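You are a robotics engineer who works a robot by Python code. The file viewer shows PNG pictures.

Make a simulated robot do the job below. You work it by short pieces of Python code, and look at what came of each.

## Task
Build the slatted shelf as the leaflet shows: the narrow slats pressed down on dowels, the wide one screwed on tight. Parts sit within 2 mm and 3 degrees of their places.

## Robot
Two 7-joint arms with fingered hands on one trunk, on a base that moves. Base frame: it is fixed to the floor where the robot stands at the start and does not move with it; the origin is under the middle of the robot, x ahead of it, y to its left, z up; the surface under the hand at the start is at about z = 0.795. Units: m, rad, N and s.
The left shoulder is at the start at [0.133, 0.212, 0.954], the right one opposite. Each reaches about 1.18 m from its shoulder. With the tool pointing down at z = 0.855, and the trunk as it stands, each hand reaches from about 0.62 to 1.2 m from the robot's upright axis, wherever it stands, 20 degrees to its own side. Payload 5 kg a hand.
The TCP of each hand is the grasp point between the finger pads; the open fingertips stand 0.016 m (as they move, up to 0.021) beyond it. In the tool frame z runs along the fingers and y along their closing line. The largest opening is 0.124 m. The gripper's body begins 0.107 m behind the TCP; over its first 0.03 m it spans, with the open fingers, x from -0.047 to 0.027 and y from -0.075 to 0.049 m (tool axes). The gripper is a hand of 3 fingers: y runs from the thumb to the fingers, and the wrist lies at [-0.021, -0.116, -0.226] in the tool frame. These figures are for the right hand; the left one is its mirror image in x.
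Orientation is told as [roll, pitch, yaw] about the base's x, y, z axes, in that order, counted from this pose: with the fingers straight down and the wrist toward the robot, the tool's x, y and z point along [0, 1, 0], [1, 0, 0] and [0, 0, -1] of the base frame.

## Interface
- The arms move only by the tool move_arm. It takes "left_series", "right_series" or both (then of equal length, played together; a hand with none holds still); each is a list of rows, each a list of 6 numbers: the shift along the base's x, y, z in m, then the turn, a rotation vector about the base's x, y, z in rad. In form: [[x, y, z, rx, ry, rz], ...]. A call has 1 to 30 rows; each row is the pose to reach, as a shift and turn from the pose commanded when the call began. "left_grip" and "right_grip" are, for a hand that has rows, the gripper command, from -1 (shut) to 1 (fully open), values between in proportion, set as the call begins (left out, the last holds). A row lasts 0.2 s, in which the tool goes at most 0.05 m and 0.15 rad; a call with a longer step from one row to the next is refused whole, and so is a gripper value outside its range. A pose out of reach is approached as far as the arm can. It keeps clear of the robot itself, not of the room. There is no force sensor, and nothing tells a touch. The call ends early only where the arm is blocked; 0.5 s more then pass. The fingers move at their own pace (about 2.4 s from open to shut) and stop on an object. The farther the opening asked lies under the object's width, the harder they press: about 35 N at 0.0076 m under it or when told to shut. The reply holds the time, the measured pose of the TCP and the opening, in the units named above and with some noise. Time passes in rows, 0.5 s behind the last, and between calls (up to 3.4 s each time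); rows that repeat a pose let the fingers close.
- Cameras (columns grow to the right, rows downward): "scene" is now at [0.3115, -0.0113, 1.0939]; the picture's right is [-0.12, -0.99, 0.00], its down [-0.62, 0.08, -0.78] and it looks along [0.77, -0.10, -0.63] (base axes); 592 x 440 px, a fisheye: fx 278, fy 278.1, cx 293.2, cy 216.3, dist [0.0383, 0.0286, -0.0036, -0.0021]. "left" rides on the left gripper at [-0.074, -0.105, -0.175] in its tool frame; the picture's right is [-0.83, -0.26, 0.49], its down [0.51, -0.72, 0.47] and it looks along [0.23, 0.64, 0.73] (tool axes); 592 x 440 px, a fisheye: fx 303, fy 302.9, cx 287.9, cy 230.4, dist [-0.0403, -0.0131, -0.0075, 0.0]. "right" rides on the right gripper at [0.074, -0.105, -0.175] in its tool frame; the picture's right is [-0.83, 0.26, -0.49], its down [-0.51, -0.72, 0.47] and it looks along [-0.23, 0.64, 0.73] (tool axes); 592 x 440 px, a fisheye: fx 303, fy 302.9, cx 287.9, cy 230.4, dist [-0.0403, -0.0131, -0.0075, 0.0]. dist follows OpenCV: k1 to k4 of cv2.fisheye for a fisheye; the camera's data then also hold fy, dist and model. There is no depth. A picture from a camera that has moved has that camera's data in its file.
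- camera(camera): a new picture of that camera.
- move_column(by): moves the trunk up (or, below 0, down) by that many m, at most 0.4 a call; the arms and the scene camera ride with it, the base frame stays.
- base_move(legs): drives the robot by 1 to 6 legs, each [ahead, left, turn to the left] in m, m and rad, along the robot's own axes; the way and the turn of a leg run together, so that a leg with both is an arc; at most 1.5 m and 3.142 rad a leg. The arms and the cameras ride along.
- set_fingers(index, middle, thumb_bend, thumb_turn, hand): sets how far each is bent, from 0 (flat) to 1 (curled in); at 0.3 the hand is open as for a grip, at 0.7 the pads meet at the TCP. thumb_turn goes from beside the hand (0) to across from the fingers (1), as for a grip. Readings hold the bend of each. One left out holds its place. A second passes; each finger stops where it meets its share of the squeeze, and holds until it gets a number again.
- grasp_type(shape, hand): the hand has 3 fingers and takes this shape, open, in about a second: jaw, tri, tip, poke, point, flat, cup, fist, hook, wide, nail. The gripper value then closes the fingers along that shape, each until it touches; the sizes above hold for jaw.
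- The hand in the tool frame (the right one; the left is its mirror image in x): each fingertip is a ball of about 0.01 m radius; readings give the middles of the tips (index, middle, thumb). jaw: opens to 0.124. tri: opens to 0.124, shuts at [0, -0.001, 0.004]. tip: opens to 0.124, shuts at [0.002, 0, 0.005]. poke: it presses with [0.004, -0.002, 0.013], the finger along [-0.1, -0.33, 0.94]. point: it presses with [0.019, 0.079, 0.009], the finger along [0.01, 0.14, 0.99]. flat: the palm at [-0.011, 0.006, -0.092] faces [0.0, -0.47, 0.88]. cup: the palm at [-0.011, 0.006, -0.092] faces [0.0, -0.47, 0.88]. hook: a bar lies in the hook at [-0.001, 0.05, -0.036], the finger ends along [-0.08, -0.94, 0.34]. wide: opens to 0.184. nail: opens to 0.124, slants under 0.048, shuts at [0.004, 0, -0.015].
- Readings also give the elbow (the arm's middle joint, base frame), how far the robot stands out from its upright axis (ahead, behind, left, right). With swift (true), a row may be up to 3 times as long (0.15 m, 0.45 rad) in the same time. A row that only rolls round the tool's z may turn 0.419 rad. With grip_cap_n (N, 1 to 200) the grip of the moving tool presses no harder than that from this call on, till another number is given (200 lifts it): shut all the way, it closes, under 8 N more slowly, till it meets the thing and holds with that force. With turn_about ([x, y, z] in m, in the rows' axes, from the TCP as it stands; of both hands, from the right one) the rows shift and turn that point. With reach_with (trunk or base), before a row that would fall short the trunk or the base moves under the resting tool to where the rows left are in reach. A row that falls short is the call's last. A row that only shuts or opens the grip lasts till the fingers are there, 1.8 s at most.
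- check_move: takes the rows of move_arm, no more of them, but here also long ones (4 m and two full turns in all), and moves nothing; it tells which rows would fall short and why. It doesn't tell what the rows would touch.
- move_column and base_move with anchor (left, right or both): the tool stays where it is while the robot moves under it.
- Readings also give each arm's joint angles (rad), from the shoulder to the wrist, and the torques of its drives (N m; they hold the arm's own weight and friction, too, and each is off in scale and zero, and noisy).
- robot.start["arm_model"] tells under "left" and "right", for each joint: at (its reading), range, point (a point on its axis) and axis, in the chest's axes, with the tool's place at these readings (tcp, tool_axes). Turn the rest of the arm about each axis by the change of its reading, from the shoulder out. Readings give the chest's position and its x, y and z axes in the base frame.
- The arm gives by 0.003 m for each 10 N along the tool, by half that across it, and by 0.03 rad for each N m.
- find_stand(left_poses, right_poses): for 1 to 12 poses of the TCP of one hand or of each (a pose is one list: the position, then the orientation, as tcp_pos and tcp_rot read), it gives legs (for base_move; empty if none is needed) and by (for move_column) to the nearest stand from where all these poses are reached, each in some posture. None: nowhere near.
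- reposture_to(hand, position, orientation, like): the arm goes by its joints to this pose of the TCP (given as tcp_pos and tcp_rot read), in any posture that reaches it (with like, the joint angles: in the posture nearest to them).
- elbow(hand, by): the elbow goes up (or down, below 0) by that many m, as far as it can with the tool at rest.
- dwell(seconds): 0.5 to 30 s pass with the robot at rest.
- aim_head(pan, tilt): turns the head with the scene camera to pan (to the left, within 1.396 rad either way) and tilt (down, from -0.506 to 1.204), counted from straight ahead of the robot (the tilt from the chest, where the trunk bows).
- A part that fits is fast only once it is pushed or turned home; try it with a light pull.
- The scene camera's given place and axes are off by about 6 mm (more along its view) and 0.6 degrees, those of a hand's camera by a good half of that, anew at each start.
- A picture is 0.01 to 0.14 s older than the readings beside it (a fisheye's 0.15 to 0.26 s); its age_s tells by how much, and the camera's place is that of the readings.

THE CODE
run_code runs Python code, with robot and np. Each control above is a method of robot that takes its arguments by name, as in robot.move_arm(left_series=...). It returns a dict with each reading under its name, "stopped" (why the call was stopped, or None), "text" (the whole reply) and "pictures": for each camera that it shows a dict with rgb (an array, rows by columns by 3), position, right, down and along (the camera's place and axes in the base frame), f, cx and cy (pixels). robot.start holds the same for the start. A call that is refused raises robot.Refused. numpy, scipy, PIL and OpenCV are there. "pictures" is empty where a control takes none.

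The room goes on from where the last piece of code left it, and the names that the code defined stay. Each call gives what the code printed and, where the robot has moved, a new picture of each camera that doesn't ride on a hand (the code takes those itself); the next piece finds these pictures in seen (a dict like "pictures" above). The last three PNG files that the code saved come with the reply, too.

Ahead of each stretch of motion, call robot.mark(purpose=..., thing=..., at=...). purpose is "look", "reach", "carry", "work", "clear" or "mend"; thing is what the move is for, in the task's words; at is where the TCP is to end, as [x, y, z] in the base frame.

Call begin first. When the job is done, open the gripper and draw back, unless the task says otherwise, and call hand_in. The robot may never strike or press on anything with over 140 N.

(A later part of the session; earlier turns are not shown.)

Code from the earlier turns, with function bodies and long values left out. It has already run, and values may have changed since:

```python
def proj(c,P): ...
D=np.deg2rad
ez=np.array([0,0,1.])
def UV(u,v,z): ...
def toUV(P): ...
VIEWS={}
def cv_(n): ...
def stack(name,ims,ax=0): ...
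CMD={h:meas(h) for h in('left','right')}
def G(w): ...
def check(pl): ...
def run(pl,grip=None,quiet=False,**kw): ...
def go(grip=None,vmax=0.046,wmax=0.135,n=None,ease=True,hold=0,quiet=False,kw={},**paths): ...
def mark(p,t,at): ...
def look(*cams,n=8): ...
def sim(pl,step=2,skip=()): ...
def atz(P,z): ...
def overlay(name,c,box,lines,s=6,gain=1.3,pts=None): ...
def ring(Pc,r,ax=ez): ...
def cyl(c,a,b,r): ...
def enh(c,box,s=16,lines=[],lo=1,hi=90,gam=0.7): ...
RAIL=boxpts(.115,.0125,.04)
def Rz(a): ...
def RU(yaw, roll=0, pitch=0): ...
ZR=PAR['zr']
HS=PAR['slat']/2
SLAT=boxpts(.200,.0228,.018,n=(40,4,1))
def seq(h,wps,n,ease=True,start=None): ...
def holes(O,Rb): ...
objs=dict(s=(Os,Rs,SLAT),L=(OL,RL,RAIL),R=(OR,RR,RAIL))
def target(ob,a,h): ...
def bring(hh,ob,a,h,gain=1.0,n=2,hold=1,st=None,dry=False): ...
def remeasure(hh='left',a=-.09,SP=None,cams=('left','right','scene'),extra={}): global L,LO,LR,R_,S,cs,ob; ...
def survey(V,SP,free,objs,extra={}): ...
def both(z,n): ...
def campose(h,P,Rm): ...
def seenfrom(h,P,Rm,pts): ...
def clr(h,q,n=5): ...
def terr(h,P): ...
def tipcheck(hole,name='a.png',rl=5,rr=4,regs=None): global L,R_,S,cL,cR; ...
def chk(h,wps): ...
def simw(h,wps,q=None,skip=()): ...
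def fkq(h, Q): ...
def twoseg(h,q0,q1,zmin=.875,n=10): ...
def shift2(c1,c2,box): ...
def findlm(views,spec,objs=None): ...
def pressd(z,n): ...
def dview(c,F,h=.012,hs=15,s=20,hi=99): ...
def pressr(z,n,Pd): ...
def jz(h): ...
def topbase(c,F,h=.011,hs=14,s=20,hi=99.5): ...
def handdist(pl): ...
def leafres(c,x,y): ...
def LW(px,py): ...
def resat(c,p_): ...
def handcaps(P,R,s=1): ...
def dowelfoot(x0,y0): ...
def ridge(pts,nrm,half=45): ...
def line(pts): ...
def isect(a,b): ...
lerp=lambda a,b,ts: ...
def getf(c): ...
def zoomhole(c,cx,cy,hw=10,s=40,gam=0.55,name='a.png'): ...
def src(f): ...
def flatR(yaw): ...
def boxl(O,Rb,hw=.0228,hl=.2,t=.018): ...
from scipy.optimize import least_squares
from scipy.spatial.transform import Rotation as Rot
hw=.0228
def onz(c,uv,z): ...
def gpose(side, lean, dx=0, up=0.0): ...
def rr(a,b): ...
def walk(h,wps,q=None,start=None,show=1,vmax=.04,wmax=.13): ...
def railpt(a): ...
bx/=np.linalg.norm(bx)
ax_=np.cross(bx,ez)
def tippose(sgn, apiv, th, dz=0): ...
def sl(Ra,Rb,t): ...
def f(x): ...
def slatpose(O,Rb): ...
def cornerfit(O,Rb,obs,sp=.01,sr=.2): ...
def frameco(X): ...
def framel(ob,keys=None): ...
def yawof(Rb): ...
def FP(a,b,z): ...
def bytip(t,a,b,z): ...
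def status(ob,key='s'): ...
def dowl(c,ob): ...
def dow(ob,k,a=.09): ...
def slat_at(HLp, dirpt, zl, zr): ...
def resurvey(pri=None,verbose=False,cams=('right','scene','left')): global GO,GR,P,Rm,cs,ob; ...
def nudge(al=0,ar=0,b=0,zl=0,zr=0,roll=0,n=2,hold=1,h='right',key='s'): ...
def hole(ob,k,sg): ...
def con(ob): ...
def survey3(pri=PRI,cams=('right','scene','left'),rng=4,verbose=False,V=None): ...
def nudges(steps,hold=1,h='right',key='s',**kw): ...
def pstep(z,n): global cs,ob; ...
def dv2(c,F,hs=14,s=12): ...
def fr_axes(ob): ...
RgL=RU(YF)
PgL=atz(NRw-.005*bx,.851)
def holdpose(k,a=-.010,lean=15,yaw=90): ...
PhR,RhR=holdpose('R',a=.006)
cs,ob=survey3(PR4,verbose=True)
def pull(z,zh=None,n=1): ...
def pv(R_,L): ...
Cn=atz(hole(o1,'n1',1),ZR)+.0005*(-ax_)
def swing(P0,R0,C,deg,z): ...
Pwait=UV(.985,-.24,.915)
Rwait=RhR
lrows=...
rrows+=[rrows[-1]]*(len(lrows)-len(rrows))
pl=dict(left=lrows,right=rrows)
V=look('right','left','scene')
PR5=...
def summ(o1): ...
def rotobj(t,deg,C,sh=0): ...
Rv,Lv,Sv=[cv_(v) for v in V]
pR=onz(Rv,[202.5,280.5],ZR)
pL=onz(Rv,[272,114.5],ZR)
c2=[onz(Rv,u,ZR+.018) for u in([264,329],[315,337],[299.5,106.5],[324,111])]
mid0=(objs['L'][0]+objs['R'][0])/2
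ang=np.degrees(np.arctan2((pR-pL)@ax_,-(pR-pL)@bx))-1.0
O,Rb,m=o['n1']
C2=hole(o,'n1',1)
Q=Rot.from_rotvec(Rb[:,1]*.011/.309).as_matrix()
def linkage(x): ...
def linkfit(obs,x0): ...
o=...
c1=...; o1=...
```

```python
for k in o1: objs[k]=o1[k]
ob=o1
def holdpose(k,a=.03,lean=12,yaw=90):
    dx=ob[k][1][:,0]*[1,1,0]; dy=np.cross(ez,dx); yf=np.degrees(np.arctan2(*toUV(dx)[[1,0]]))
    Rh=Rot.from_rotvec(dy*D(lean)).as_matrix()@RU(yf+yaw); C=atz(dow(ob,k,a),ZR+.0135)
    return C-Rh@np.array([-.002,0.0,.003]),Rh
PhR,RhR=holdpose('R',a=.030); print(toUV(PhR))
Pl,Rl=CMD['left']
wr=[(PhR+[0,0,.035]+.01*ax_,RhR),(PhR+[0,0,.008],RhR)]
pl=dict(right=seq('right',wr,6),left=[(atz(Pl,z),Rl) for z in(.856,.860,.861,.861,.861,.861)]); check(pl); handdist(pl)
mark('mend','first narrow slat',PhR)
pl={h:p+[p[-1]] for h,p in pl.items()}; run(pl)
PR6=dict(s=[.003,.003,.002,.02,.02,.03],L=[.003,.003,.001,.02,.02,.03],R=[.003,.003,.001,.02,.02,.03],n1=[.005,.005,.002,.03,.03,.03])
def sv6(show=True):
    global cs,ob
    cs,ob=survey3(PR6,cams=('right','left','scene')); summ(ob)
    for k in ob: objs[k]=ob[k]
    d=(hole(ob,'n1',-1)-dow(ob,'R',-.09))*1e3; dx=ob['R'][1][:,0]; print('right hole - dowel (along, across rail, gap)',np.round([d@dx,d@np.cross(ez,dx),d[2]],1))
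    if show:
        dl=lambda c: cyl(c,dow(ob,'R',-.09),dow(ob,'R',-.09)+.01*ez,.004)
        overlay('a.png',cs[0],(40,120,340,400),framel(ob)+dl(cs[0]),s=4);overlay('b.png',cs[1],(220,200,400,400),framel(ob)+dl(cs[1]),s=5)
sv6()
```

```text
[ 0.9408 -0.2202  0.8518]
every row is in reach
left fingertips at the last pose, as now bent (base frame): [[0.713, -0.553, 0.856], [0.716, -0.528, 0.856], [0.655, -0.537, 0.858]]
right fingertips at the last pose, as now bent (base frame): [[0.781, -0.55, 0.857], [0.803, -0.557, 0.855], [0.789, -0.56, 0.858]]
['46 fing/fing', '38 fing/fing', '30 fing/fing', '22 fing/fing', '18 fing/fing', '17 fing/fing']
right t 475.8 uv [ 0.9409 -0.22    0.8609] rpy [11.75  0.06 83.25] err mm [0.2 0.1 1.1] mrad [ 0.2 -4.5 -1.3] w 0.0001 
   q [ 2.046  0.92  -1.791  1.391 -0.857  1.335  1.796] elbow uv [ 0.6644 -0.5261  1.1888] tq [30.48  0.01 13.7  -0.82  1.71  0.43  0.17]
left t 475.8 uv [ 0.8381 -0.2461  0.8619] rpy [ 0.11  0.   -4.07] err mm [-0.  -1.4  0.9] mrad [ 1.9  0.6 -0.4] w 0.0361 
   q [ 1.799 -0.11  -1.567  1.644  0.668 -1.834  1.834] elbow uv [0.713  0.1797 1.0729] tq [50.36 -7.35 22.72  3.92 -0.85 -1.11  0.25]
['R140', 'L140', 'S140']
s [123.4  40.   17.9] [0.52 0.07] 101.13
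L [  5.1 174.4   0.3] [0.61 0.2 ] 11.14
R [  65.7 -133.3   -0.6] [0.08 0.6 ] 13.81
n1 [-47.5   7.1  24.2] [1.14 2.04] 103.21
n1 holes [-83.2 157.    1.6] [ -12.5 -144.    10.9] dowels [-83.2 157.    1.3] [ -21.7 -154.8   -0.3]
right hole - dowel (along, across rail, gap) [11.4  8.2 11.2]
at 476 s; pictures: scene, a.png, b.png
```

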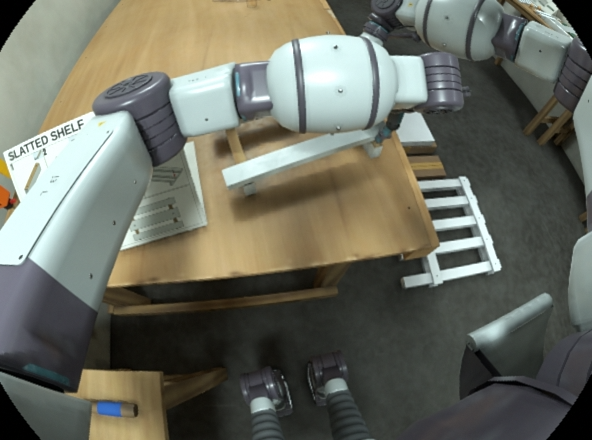

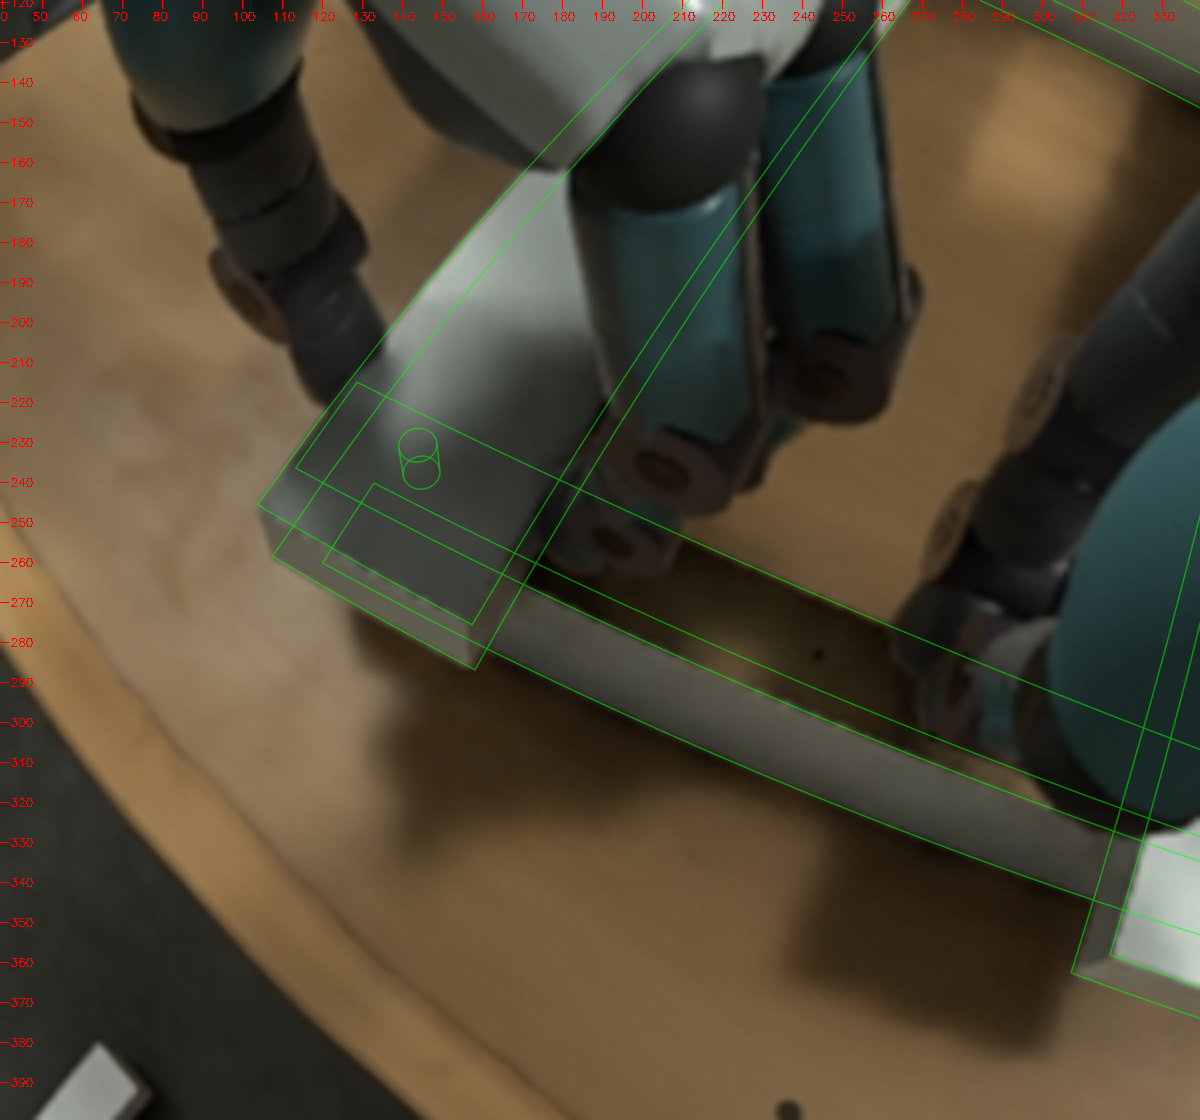

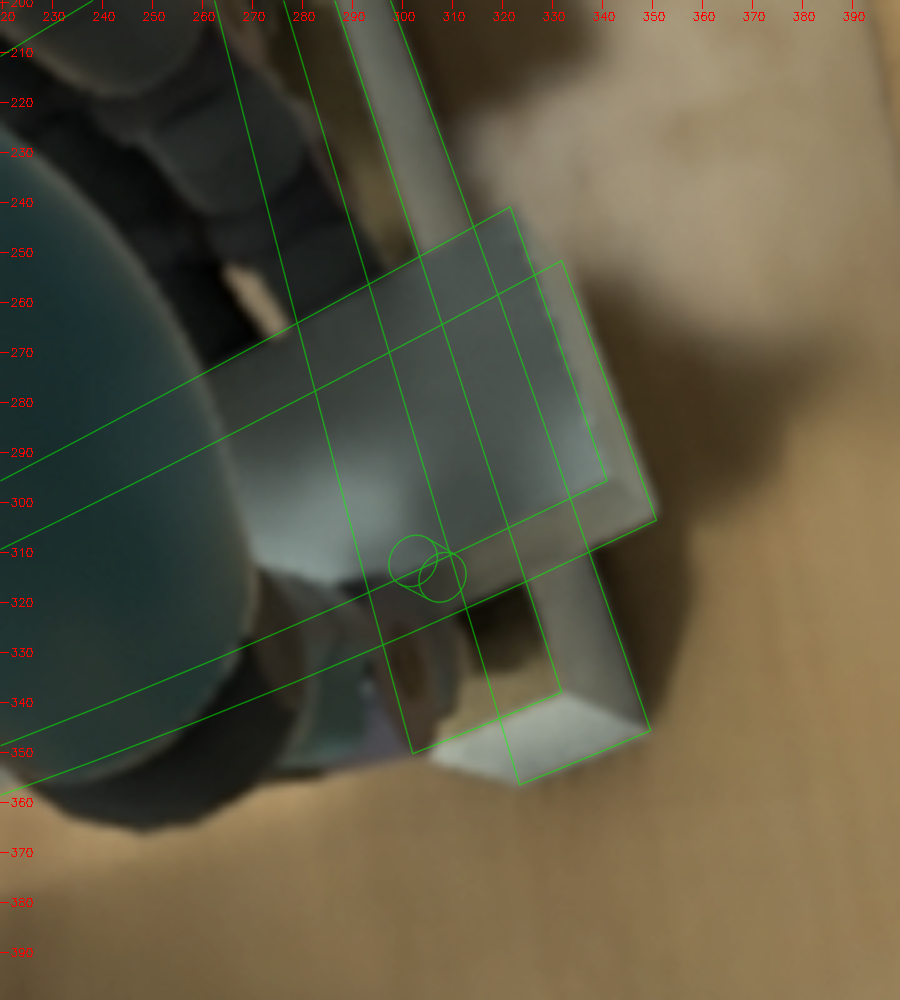

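```python
PhR,RhR=holdpose('R',a=.035)
Pl,Rl=CMD['left']; Cn=atz(hole(ob,'n1',1),ZR); dxs=ob['n1'][1][:,0]*[1,1,0]
def sw(deg,z,left=0):
    Pq,Rq=swing(Pl,Rl,Cn,deg,z); return Pq+left*dxs,Rq
lrows=[sw(0,.861),sw(0,.861),sw(0,.862),sw(0,.865),sw(1.2,.8655),sw(2.6,.8655),sw(3.6,.8655),sw(3.6,.8655),sw(3.6,.8655)]
rrows=[(PhR+[0,0,.003],RhR),(PhR+[0,0,-.003],RhR)]+[(PhR+[0,0,-.008],RhR)]*7
pl=dict(left=lrows,right=rrows); handdist(pl)
mark('mend','first narrow slat',lrows[-1][0]); run(pl)
sv6()
stack('c.png',[dv2(cs[1],dow(ob,'R',-.09),s=14)],ax=1)
```

```text
['23 fing/fing', '24 fing/fing', '25 fing/fing', '25 fing/fing', '19 fing/fing', '12 fing/fing', '7 fing/fing', '7 fing/fing', '7 fing/fing']
left t 478.0 uv [ 0.8571 -0.2371  0.8646] rpy [ 0.17 -0.17 -0.63] err mm [ 0.2  1.8 -0.9] mrad [ 3.9 -1.7 -3.2] w 0.0356 
   q [ 1.808 -0.112 -1.557  1.602  0.677 -1.845  1.85 ] elbow uv [0.7156 0.1808 1.0779] tq [60.26 -8.79 30.22  5.77 -2.38 -0.88  0.32]
right t 478.0 uv [ 0.9476 -0.2157  0.85  ] rpy [11.34  0.06 83.82] err mm [0.4 2.5 6.2] mrad [  2.2 -11.3   1.2] w 0.0001 
   q [ 2.032  0.901 -1.785  1.368 -0.86   1.332  1.773] elbow uv [ 0.6675 -0.5193  1.1792] tq [24.69  2.83  8.37 -3.24 -1.37 -0.61 -0.07]
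['R141', 'L141', 'S141']
s [123.   39.   18.3] [1.19 0.6 ] 101.24
L [  3.9 174.5   1.8] [ 0.69 -0.68] 10.25
R [  66.  -136.8   -0.9] [-0.83  0.41] 15.37
n1 [-41.9  11.   23.1] [0.6  3.22] 106.0
n1 holes [-84.7 158.5  -2.8] [   0.5 -138.5   13. ] dowels [-84.7 158.5   2.6] [ -20.8 -160.7   -2. ]
right hole - dowel (along, across rail, gap) [26.6 15.7 15. ]
at 478 s; pictures: scene, a.png, b.png, c.png
```

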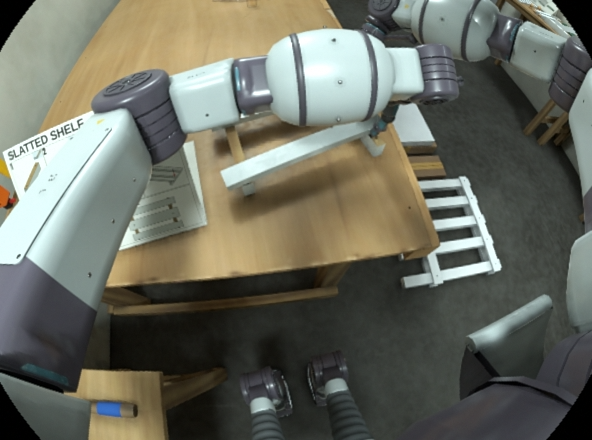

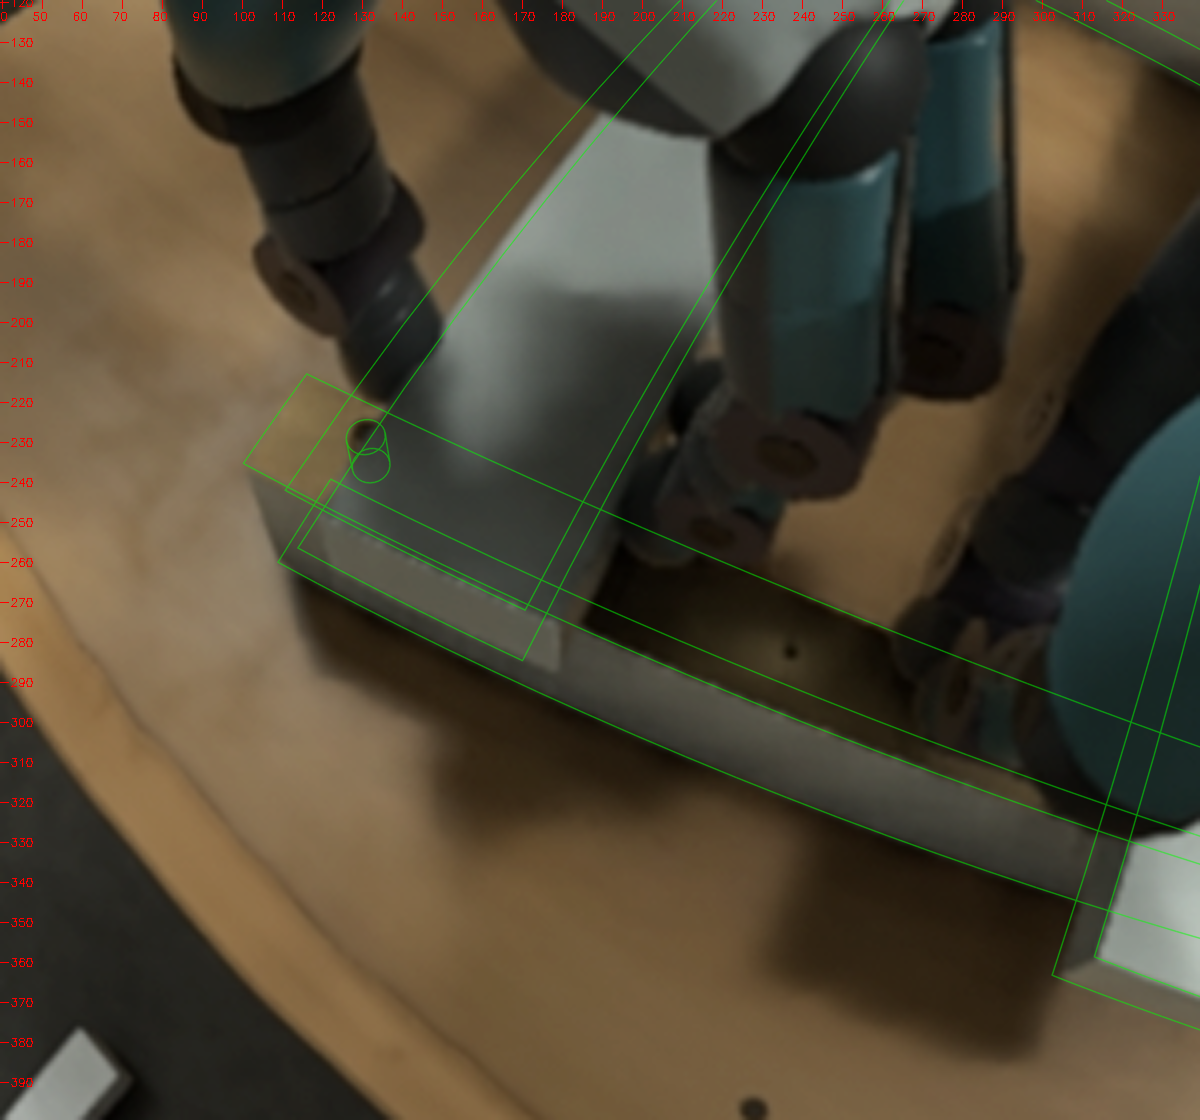

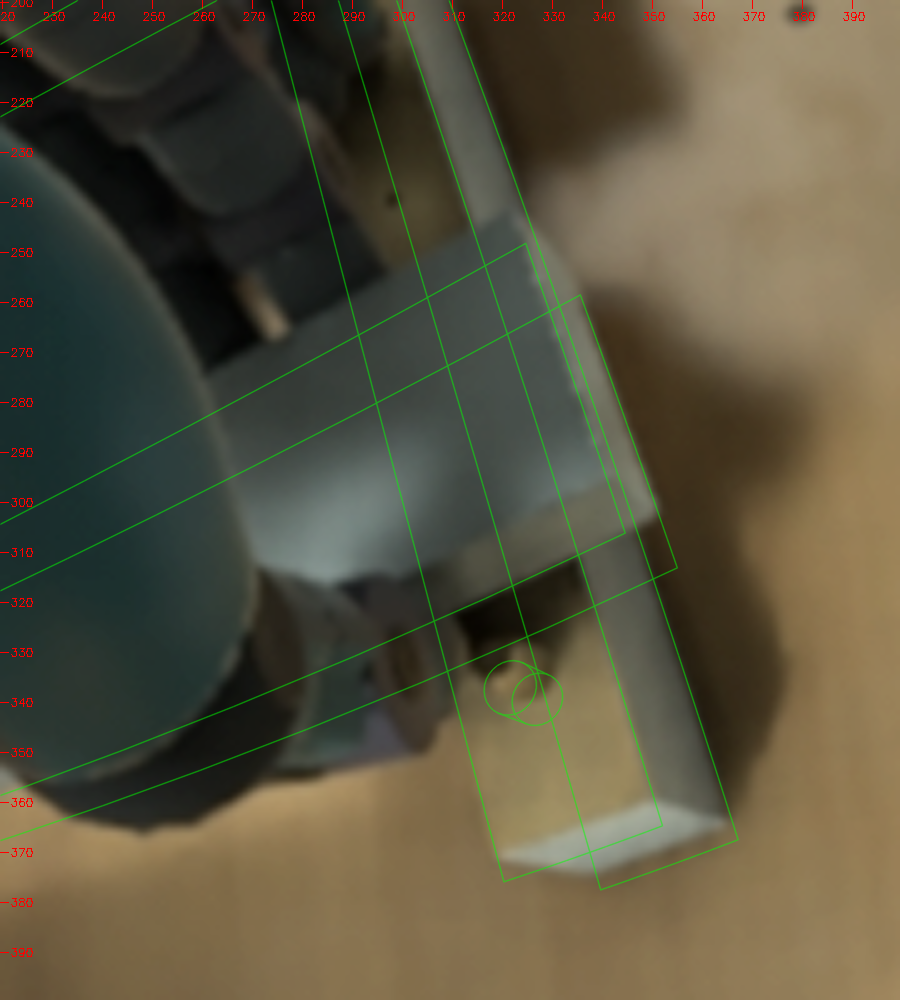

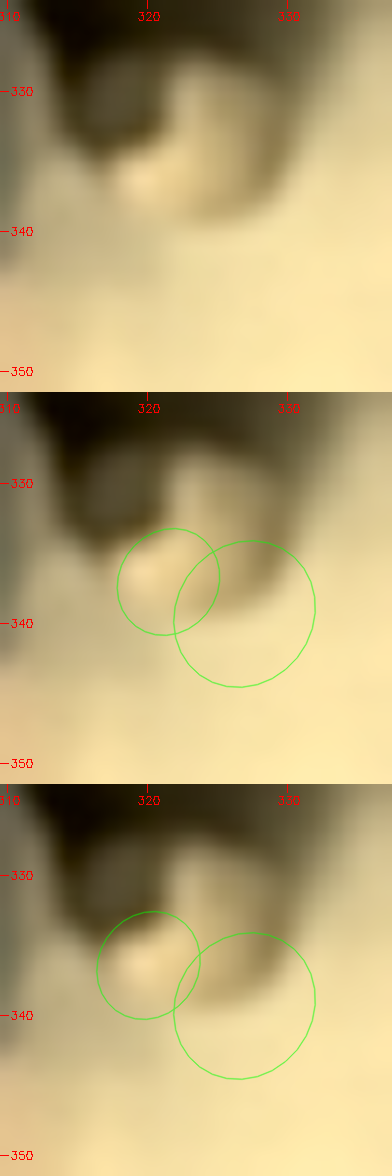

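```python
V=[VIEWS[k+'141'] for k in 'RLS']; Rv,Lv,Sv=[cv_(v) for v in V]
o=linkfit([(Rv,'R',[0,0,0],[237,282]),(Rv,'R',[-.115,-.0125,0],[100.5,235]),(Rv,'s',[-.2,hw,0],[313,358.5]),(Rv,'n1',[-.2,hw,0],[119.5,249.5]),(Rv,'n1',[-.2,-hw,0],[179,274.5]),
(Lv,'R',[-.115,.0125,0],[318.5,371]),(Lv,'R',[-.115,-.0125,0],[350,360]),(Lv,'R',[0,0,0],[298,239.5]),(Lv,'n1',[-.2,hw,0],[341,296]),(Sv,'n1',[.2,-hw,0],[220.5,169.5]),(Sv,'n1',[.2,hw,0],[227,185.5]),(Sv,'L',[0,0,0],proj(Sv,objs['L'][0]))],[-83,158,10.5,11,15,17,14])
cs,ob=jfit2(V,o,PR6,[],rng=4,its=5,sc=(.0015,.003),con=con); summ(ob)
for k in ob: objs[k]=ob[k]
d=(hole(ob,'n1',-1)-dow(ob,'R',-.09))*1e3; dx=ob['R'][1][:,0]; print(np.round([d@dx,d@np.cross(ez,dx),d[2]],1))
overlay('b.png',cs[1],(220,200,400,400),framel(ob),s=5)
F=dow(ob,'R',-.09); c=cs[1]; u,v=np.round(proj(c,F+[0,0,.006])).astype(int); b=(u-13,v-13,u+13,v+13)
stack('c.png',[np.hstack([enh(c,b,s=22,hi=99,gam=.55),enh(c,b,s=22,hi=99,gam=.55,lines=[ring(F,.004),ring(F+.010*ez,.0028)])]),np.hstack([enh(c,b,s=22,hi=99,gam=.55,lines=[ring(F,.004),ring(F+h*ez,.0028)]) for h in(.011,.0125)])])
```

```text
[-80.2 160.1  10.3  10.7  15.8  16.4  12.2] [ 0.4  0.7 -0.2  1.  -0.4  0.1 -1.1 -1.3  0.8  2.4 -0.4  0.5 -0.  -0.  -0.8  0.3  0.3 -0.  -0.9  0.9 -0.8  1.  -0.6 -0.8]
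[('R141', 'L', 14, 0.33), ('R141', 'R', 15, 0.12), ('R141', 's', 19, 0.13), ('R141', 'n1', 10, 0.08), ('L141', 'R', 17, 0.13), ('L141', 's', 5, 0.04), ('L141', 'n1', 47, 0.05), ('S141', 'L', 16, 0.34), ('S141', 'R', 13, 0.14), ('S141', 'n1', 65, 0.05)]
lm []
cams [[0.3, 0.6, 0.3, -3.3, 0.7, 0.9], [-0.2, 0.1, 0.4, 0.3, 0.4, -1.7], [0.0, 0.3, -0.4, -0.4, 0.5, -0.5]]
s sd [ 0.93  0.93  0.71 11.22  3.22  2.44]
L sd [ 1.1   0.87  0.76 17.76 10.17  3.18]
R sd [ 0.89  0.88  0.68 12.2   6.17  2.86]
n1 sd [0.87 0.92 0.77 7.95 4.4  2.49]
L [  6.8 175.7   1.6] [ 1.13 -0.83] 9.93
R [  68.5 -136.7   -0.8] [ 0.12 -0.25] 15.65
s [125.4  39.4  16.8] [0.4  0.14] 101.13
n1 [-37.1  12.8  23.3] [0.6  2.36] 106.74
n1 holes [-81.8 160.1  -0.3] [   7.2 -136.    11. ] dowels [-81.8 160.1   3.1] [ -18.1 -161.    -0.8]
[31.2 17.2 11.8]
at 478 s; pictures: b.png, c.png
```

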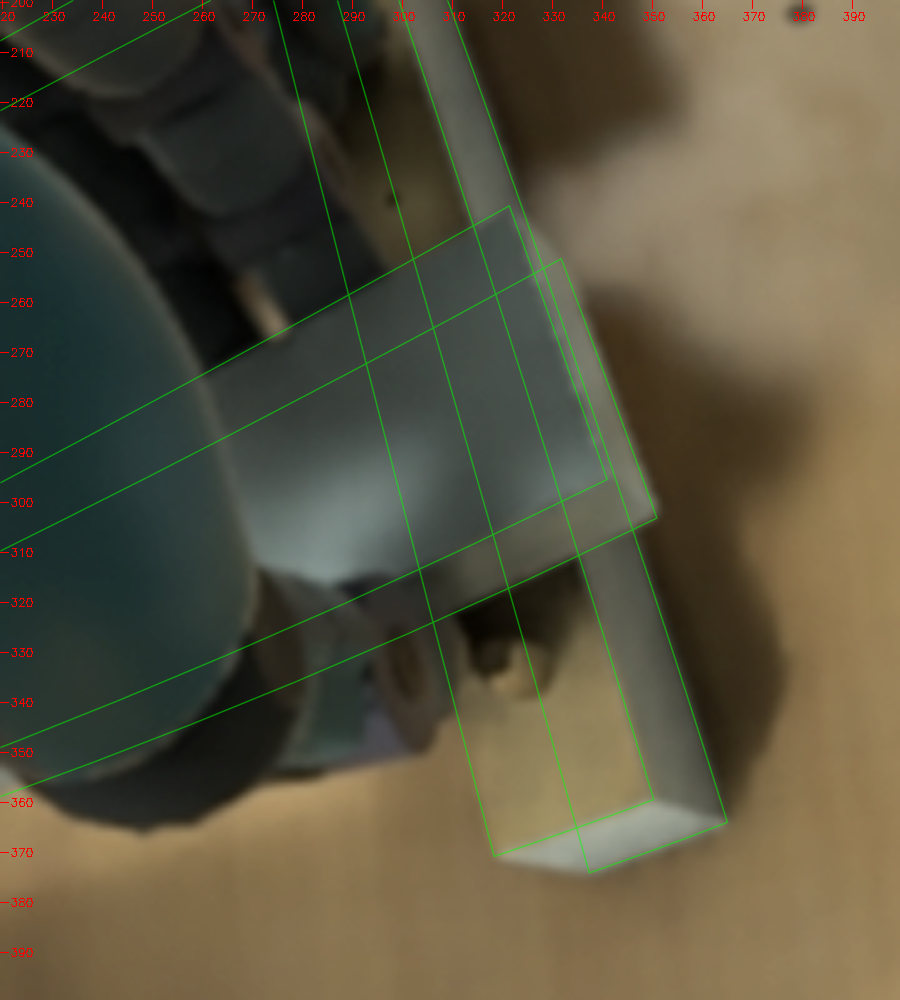

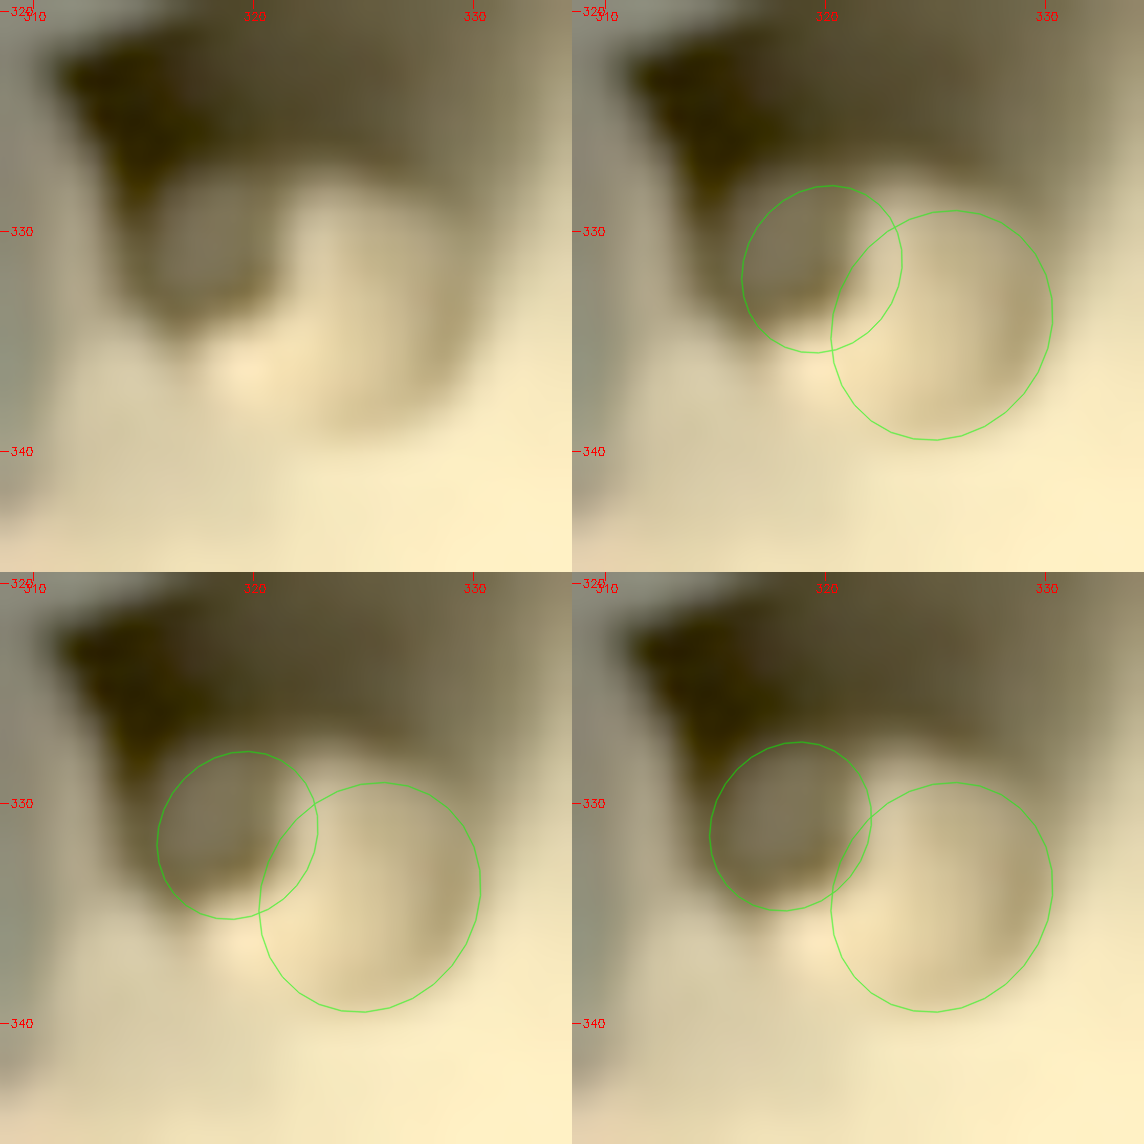

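```python
Pl,Rl=CMD['left']; Cn=atz(hole(ob,'n1',1),ZR); dxs=ob['n1'][1][:,0]*[1,1,0]
Pr,Rr=CMD['right']; dxr=ob['R'][1][:,0]*[1,1,0]
lrows=[sw(.7,.864,.001),sw(1.3,.859,.002),sw(1.3,.853,.002),sw(1.3,.8525,.002),sw(1.4,.8525,.002),sw(1.8,.8525,.002),sw(2.6,.8525,.001),sw(3.4,.8525,0),sw(3.6,.8515,0)]
Pw=UV(1.0,-.2,.915)
rrows=[(Pr,Rr)]*3+[(atz(Pr,.857),Rr),(atz(Pr+.004*dxr,.876),Rr),(atz(Pr+.022*dxr,.895),Rr),(atz(Pr+.045*dxr,.908),Rr),(atz(Pr+.058*dxr,.913),Rr),(atz(Pr+.062*dxr,.914),Rr)]
pl=dict(left=lrows,right=rrows); handdist(pl)
mark('mend','first narrow slat',lrows[-1][0]); run(pl)
run({'left':[CMD['left']]},dict(left=G(.058)))
objs['n1']=rotobj(objs['n1'],3.6,Cn); O,Rb,m=objs['n1']; objs['n1']=(atz(O,ZR+.018),flatR(np.degrees(np.arctan2(-Rb[0,0],Rb[1,0]))),m)
for k in 'LR': O,Rb,m=objs[k]; d=Rb[:,0]*[1,1,0]; d/=np.linalg.norm(d); objs[k]=(atz(O,ZR),np.stack([d,np.cross(ez,d),ez],1),m)
PR6=dict(s=[.003,.003,.001,.01,.01,.03],L=[.003,.003,0,0,0,.03],R=[.003,.003,0,0,0,.03],n1=[.005,.005,.002,.02,.02,.03])
sv6()
```

```text
['2 fing/fing', '-2 fing/fing', '-3 fing/fing', '-4 fing/fing', '-2 fing/fing', '12 fing/fing', '29 fing/fing', '37 fing/fing', '40 fing/fing']
left t 480.3 uv [ 0.8747 -0.2315  0.8518] rpy [ 0.17 -0.46  3.15] err mm [-0.9  0.6  0.3] mrad [ 6.1 -6.  -0. ] w 0.0361 
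   q [ 1.799 -0.117 -1.56   1.55   0.667 -1.848  1.878] elbow uv [0.7118 0.1774 1.068 ] tq [ 56.67 -10.1   26.09   5.39  -1.59  -0.01   0.31]
right t 480.3 uv [ 1.0072 -0.1993  0.9156] rpy [11.97  0.06 83.48] err mm [0.9 0.2 1.6] mrad [-0.8 -0.7 -4.8] w 0.0001 
   q [ 2.105  0.78  -1.772  1.169 -0.808  1.461  1.772] elbow uv [ 0.7061 -0.4705  1.2002] tq [34.19 -1.25 12.89 -2.14  1.45  0.54  0.  ]
left t 482.0 uv [ 0.8753 -0.2316  0.8521] rpy [-0.29 -0.11  3.09] err mm [-0.3  0.5  0.6] mrad [-3.7 -3.9 -1.1] w 0.0581 
   q [ 1.796 -0.113 -1.559  1.553  0.665 -1.841  1.878] elbow uv [0.7121 0.1812 1.071 ] tq [54.22 -9.76 25.36  4.8  -1.29  0.15  0.38]
['R142', 'L142', 'S142']
s [125.2  39.7  17.8] [ 0.3  -0.07] 101.27
L [  6.1 176.5  -0. ] [0. 0.] 9.57
R [  68.9 -137.    -0. ] [-0. -0.] 16.16
n1 [-29.3  16.3  17.5] [0.66 0.12] 110.08
n1 holes [-82.6 161.6  -0.2] [  23.6 -129.    -0.8] dowels [-82.6 161.6  -0. ] [ -17.5 -162.1   -0. ]
right hole - dowel (along, across rail, gap) [48.7 20.3 -0.8]
at 482 s; pictures: scene, a.png, b.png
```

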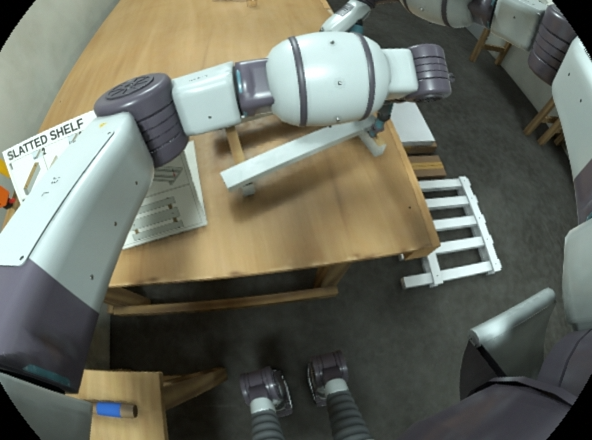

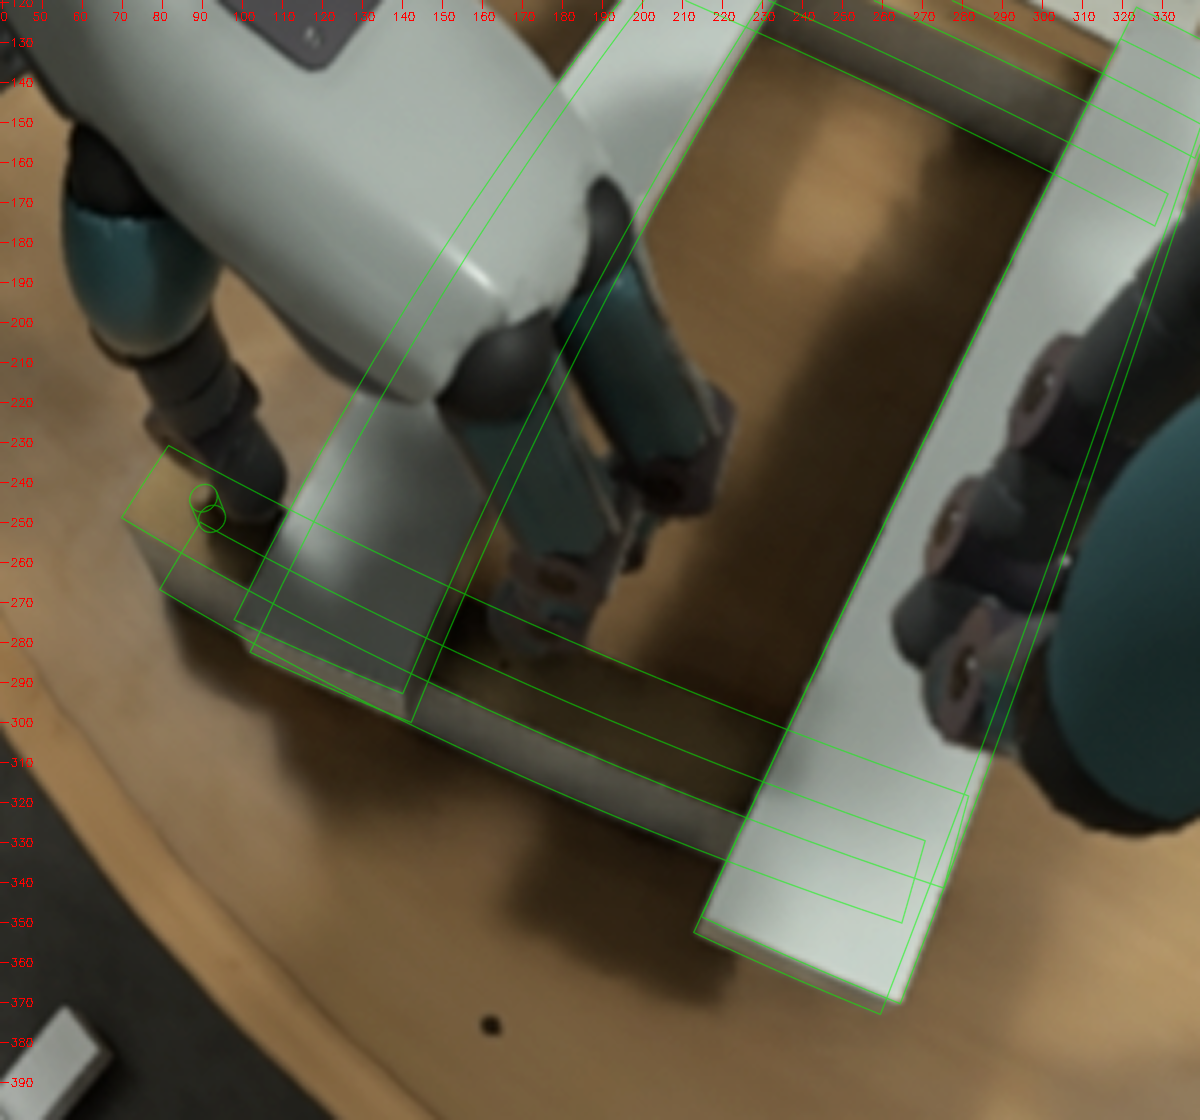

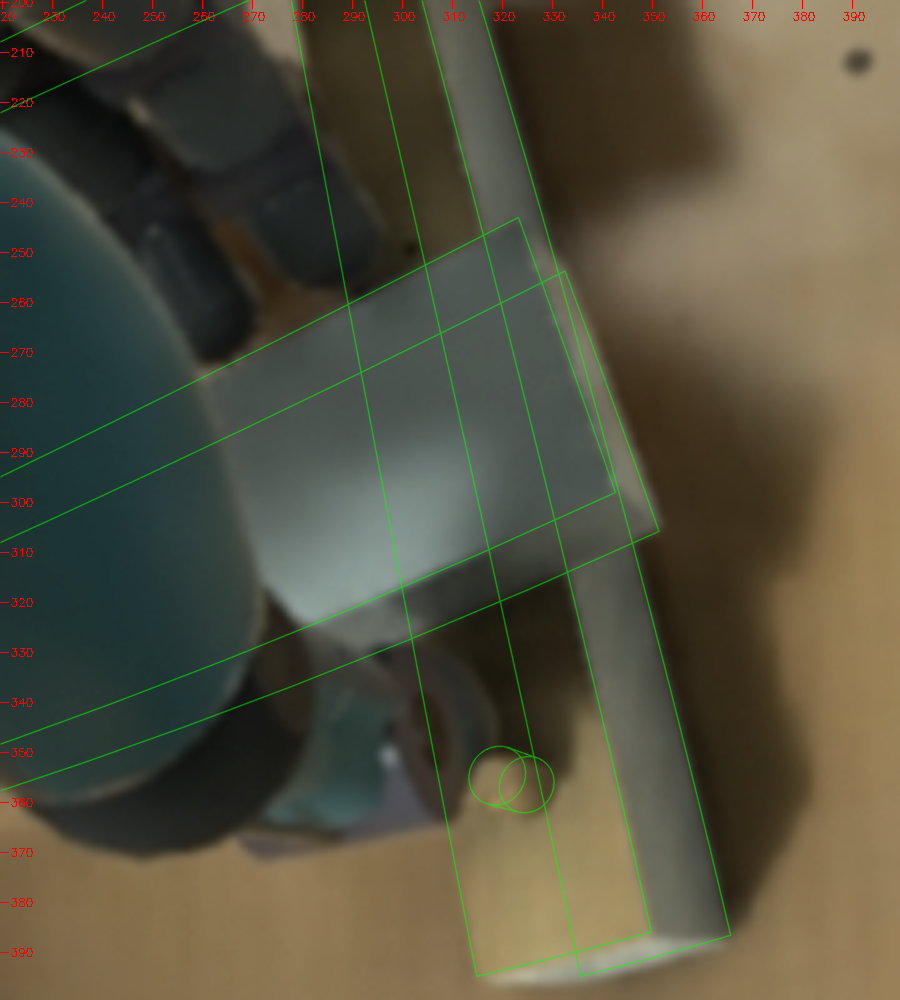

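```python
def dv4(c,F,name='c.png',hs=13,gam=.7):
    u,v=np.round(proj(c,F+[0,0,.006])).astype(int); b=(u-hs,v-hs,u+hs,v+hs)
    stack(name,[np.hstack([enh(c,b,s=20,hi=99,gam=gam),enh(c,b,s=20,hi=99,gam=gam,lines=[ring(F,.004),ring(F+.010*ez,.0028)])]),np.hstack([enh(c,b,s=20,hi=99,gam=gam,lines=[ring(F,.004),ring(F+h*ez,.0028)]) for h in(.011,.0125)])])
dv4(cs[1],dow(ob,'R',-.09))
def yuv(v): return np.degrees(np.arctan2(*toUV(v)[[1,0]]))
Y1=yuv(ob['n1'][1][:,0])-90; print(Y1)
dxs=ob['n1'][1][:,0]*[1,1,0]
RgL=RU(Y1); PgL=atz(hole(ob,'n1',1)+.001*dxs,.851)
PhR,RhR=holdpose('L',a=.010,lean=15)
Pl,Rl=CMD['left']; Pr,Rr=CMD['right']
wl=[(atz(Pl,.878),Rl),(atz(.5*(Pl+PgL),.893),RgL),(atz(PgL,.880),RgL),(atz(PgL,.868),RgL)]
L1=seq('left',wl,11)+[(atz(PgL,.857),RgL),(PgL,RgL)]
wr=[(UV(.97,-.06,.915),sl(Rr,RhR,.5)),(PhR+[0,0,.04]+.025*ax_,RhR),(PhR+[0,0,.012]+.004*ax_,RhR)]
R1=[(Pr,Rr)]*3+seq('right',wr,11)+[(PhR+[0,0,.001],RhR)]
L1+=[L1[-1]]*(len(R1)-len(L1))
pl=dict(left=L1,right=R1); check(pl); sim(pl); handdist(pl); print(toUV(PgL),toUV(PhR))
```

```text
22.025774767927615
every row is in reach
left fingertips at the last pose, as now bent (base frame): [[0.764, -0.233, 0.846], [0.764, -0.209, 0.846], [0.685, -0.224, 0.847]]
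right fingertips at the last pose, as now bent (base frame): [[0.813, -0.235, 0.85], [0.835, -0.246, 0.848], [0.821, -0.246, 0.852]]
left ['90 elb/le', '82 elb/le', '83 elb/le', '94 elb/le', '71 fing/le', '70 fing/le', '70 fing/le', '70 fing/le'] 
  q [ 1.7561  0.5521 -1.575   2.2931  0.629  -1.8647  1.8864] elbow [0.6248 0.4821 1.065 ]
right ['346 fing/le', '327 fing/le', '258 fing/le', '185 fing/le', '112 fing/le', '45 fing/le', '42 fing/le', '44 fing/le'] 
  q [ 2.0789  0.5814 -1.8508  1.6035 -0.9051  0.9643  2.2967] elbow [ 0.7472 -0.3871  1.1903]
['41 fing/fing', '42 fing/fing', '52 fing/fing', '66 fing/fing', '74 fing/fing', '79 fing/fing', '81 fing/fing', '82 fing/fing', '80 fing/fing', '70 fing/fing', '49 fing/fing', '32 fing/fing', '19 fing/fing', '13 fing/fing', '10 fing/fing']
[0.7562 0.0632 0.851 ] [0.8534 0.082  0.8518]
at 482 s; pictures: scene, c.png
```

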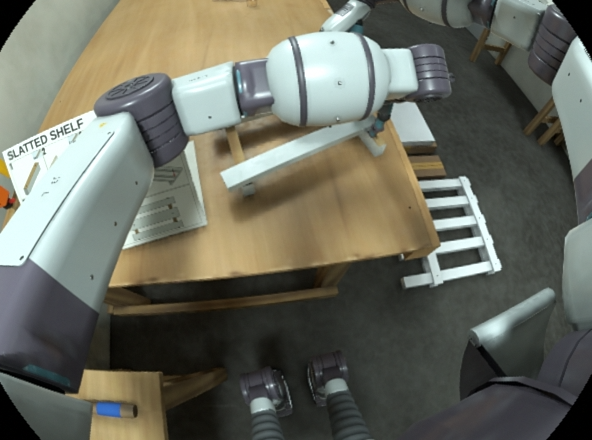

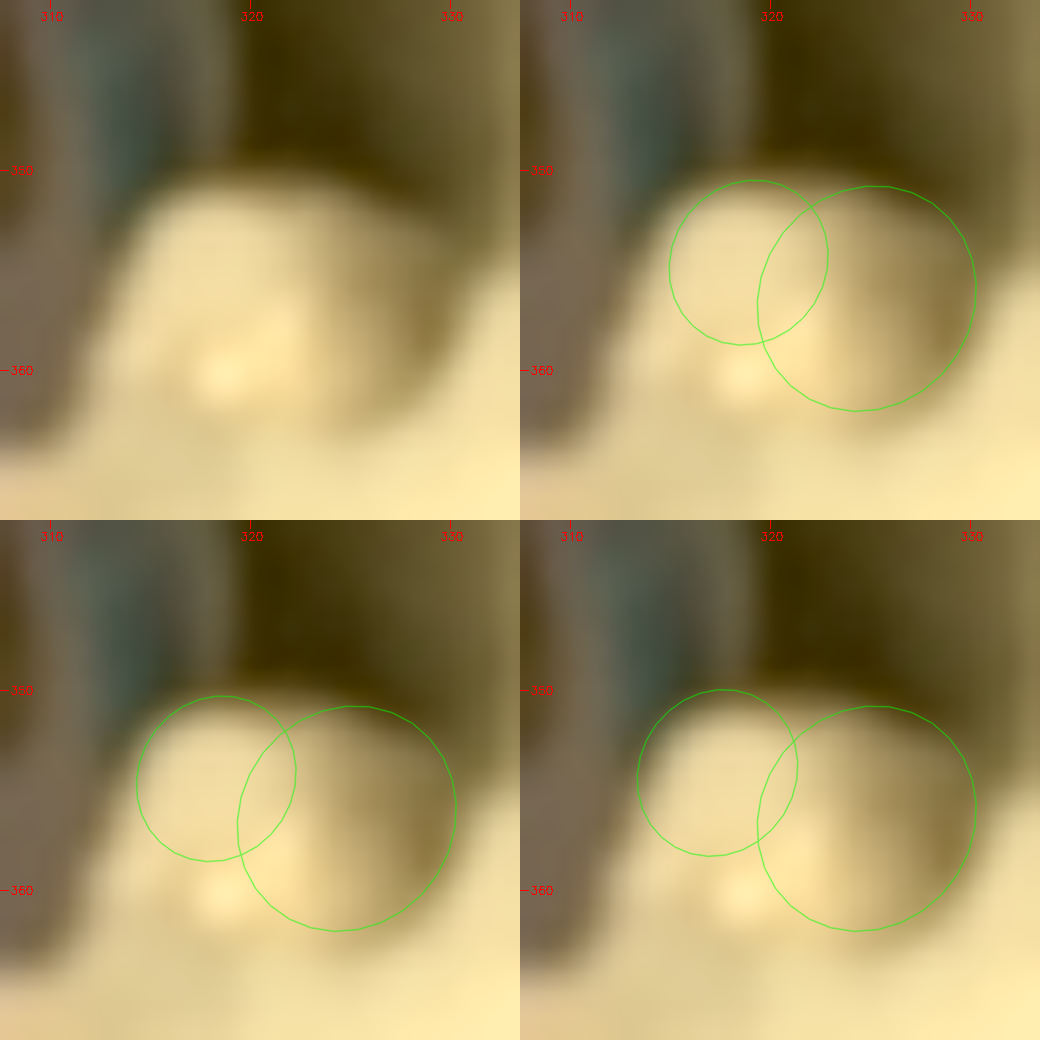

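```python
mark('mend','first narrow slat',PgL)
go(left=[(atz(Pl,.872),Rl),(atz(Pl+.035*dxs,.886),Rl)],n=4,hold=2)
sv6(False)
dv4(cs[1],dow(ob,'R',-.09),'a.png'); dv4(cs[0],dow(ob,'R',-.09),'b.png',hs=10)
for c in cs[:2]:
    d=c['position']-dow(ob,'R',-.09); print(np.linalg.norm(d),np.degrees(np.arcsin(d[2]/np.linalg.norm(d))))
```

```text
left t 483.7 uv [ 0.8641 -0.202   0.8857] rpy [-0.23 -0.17  3.21] err mm [ 1.7 -2.4 -0.3] mrad [-2.3 -4.4  0.9] w 0.0578 
   q [ 1.871 -0.051 -1.567  1.66   0.752 -1.862  1.925] elbow uv [0.7216 0.211  1.1042] tq [55.37 -7.01 25.88  3.52 -1.22 -0.37  0.3 ]
['R143', 'L143', 'S143']
s [125.   39.6  18.2] [0.4  0.03] 101.26
L [  5.9 176.4  -0. ] [0. 0.] 9.53
R [  68.7 -137.5   -0. ] [-0. -0.] 16.35
n1 [-29.4  16.3  17.6] [0.46 0.03] 110.13
n1 holes [-82.8 161.5  -0. ] [  23.7 -129.    -0.8] dowels [-82.8 161.5  -0. ] [ -17.7 -162.8   -0. ]
right hole - dowel (along, across rail, gap) [49.2 20.8 -0.8]
0.3233387404666012 56.016818426264834
0.23284117594830603 75.28342363901618
at 484 s; pictures: scene, a.png, b.png
```

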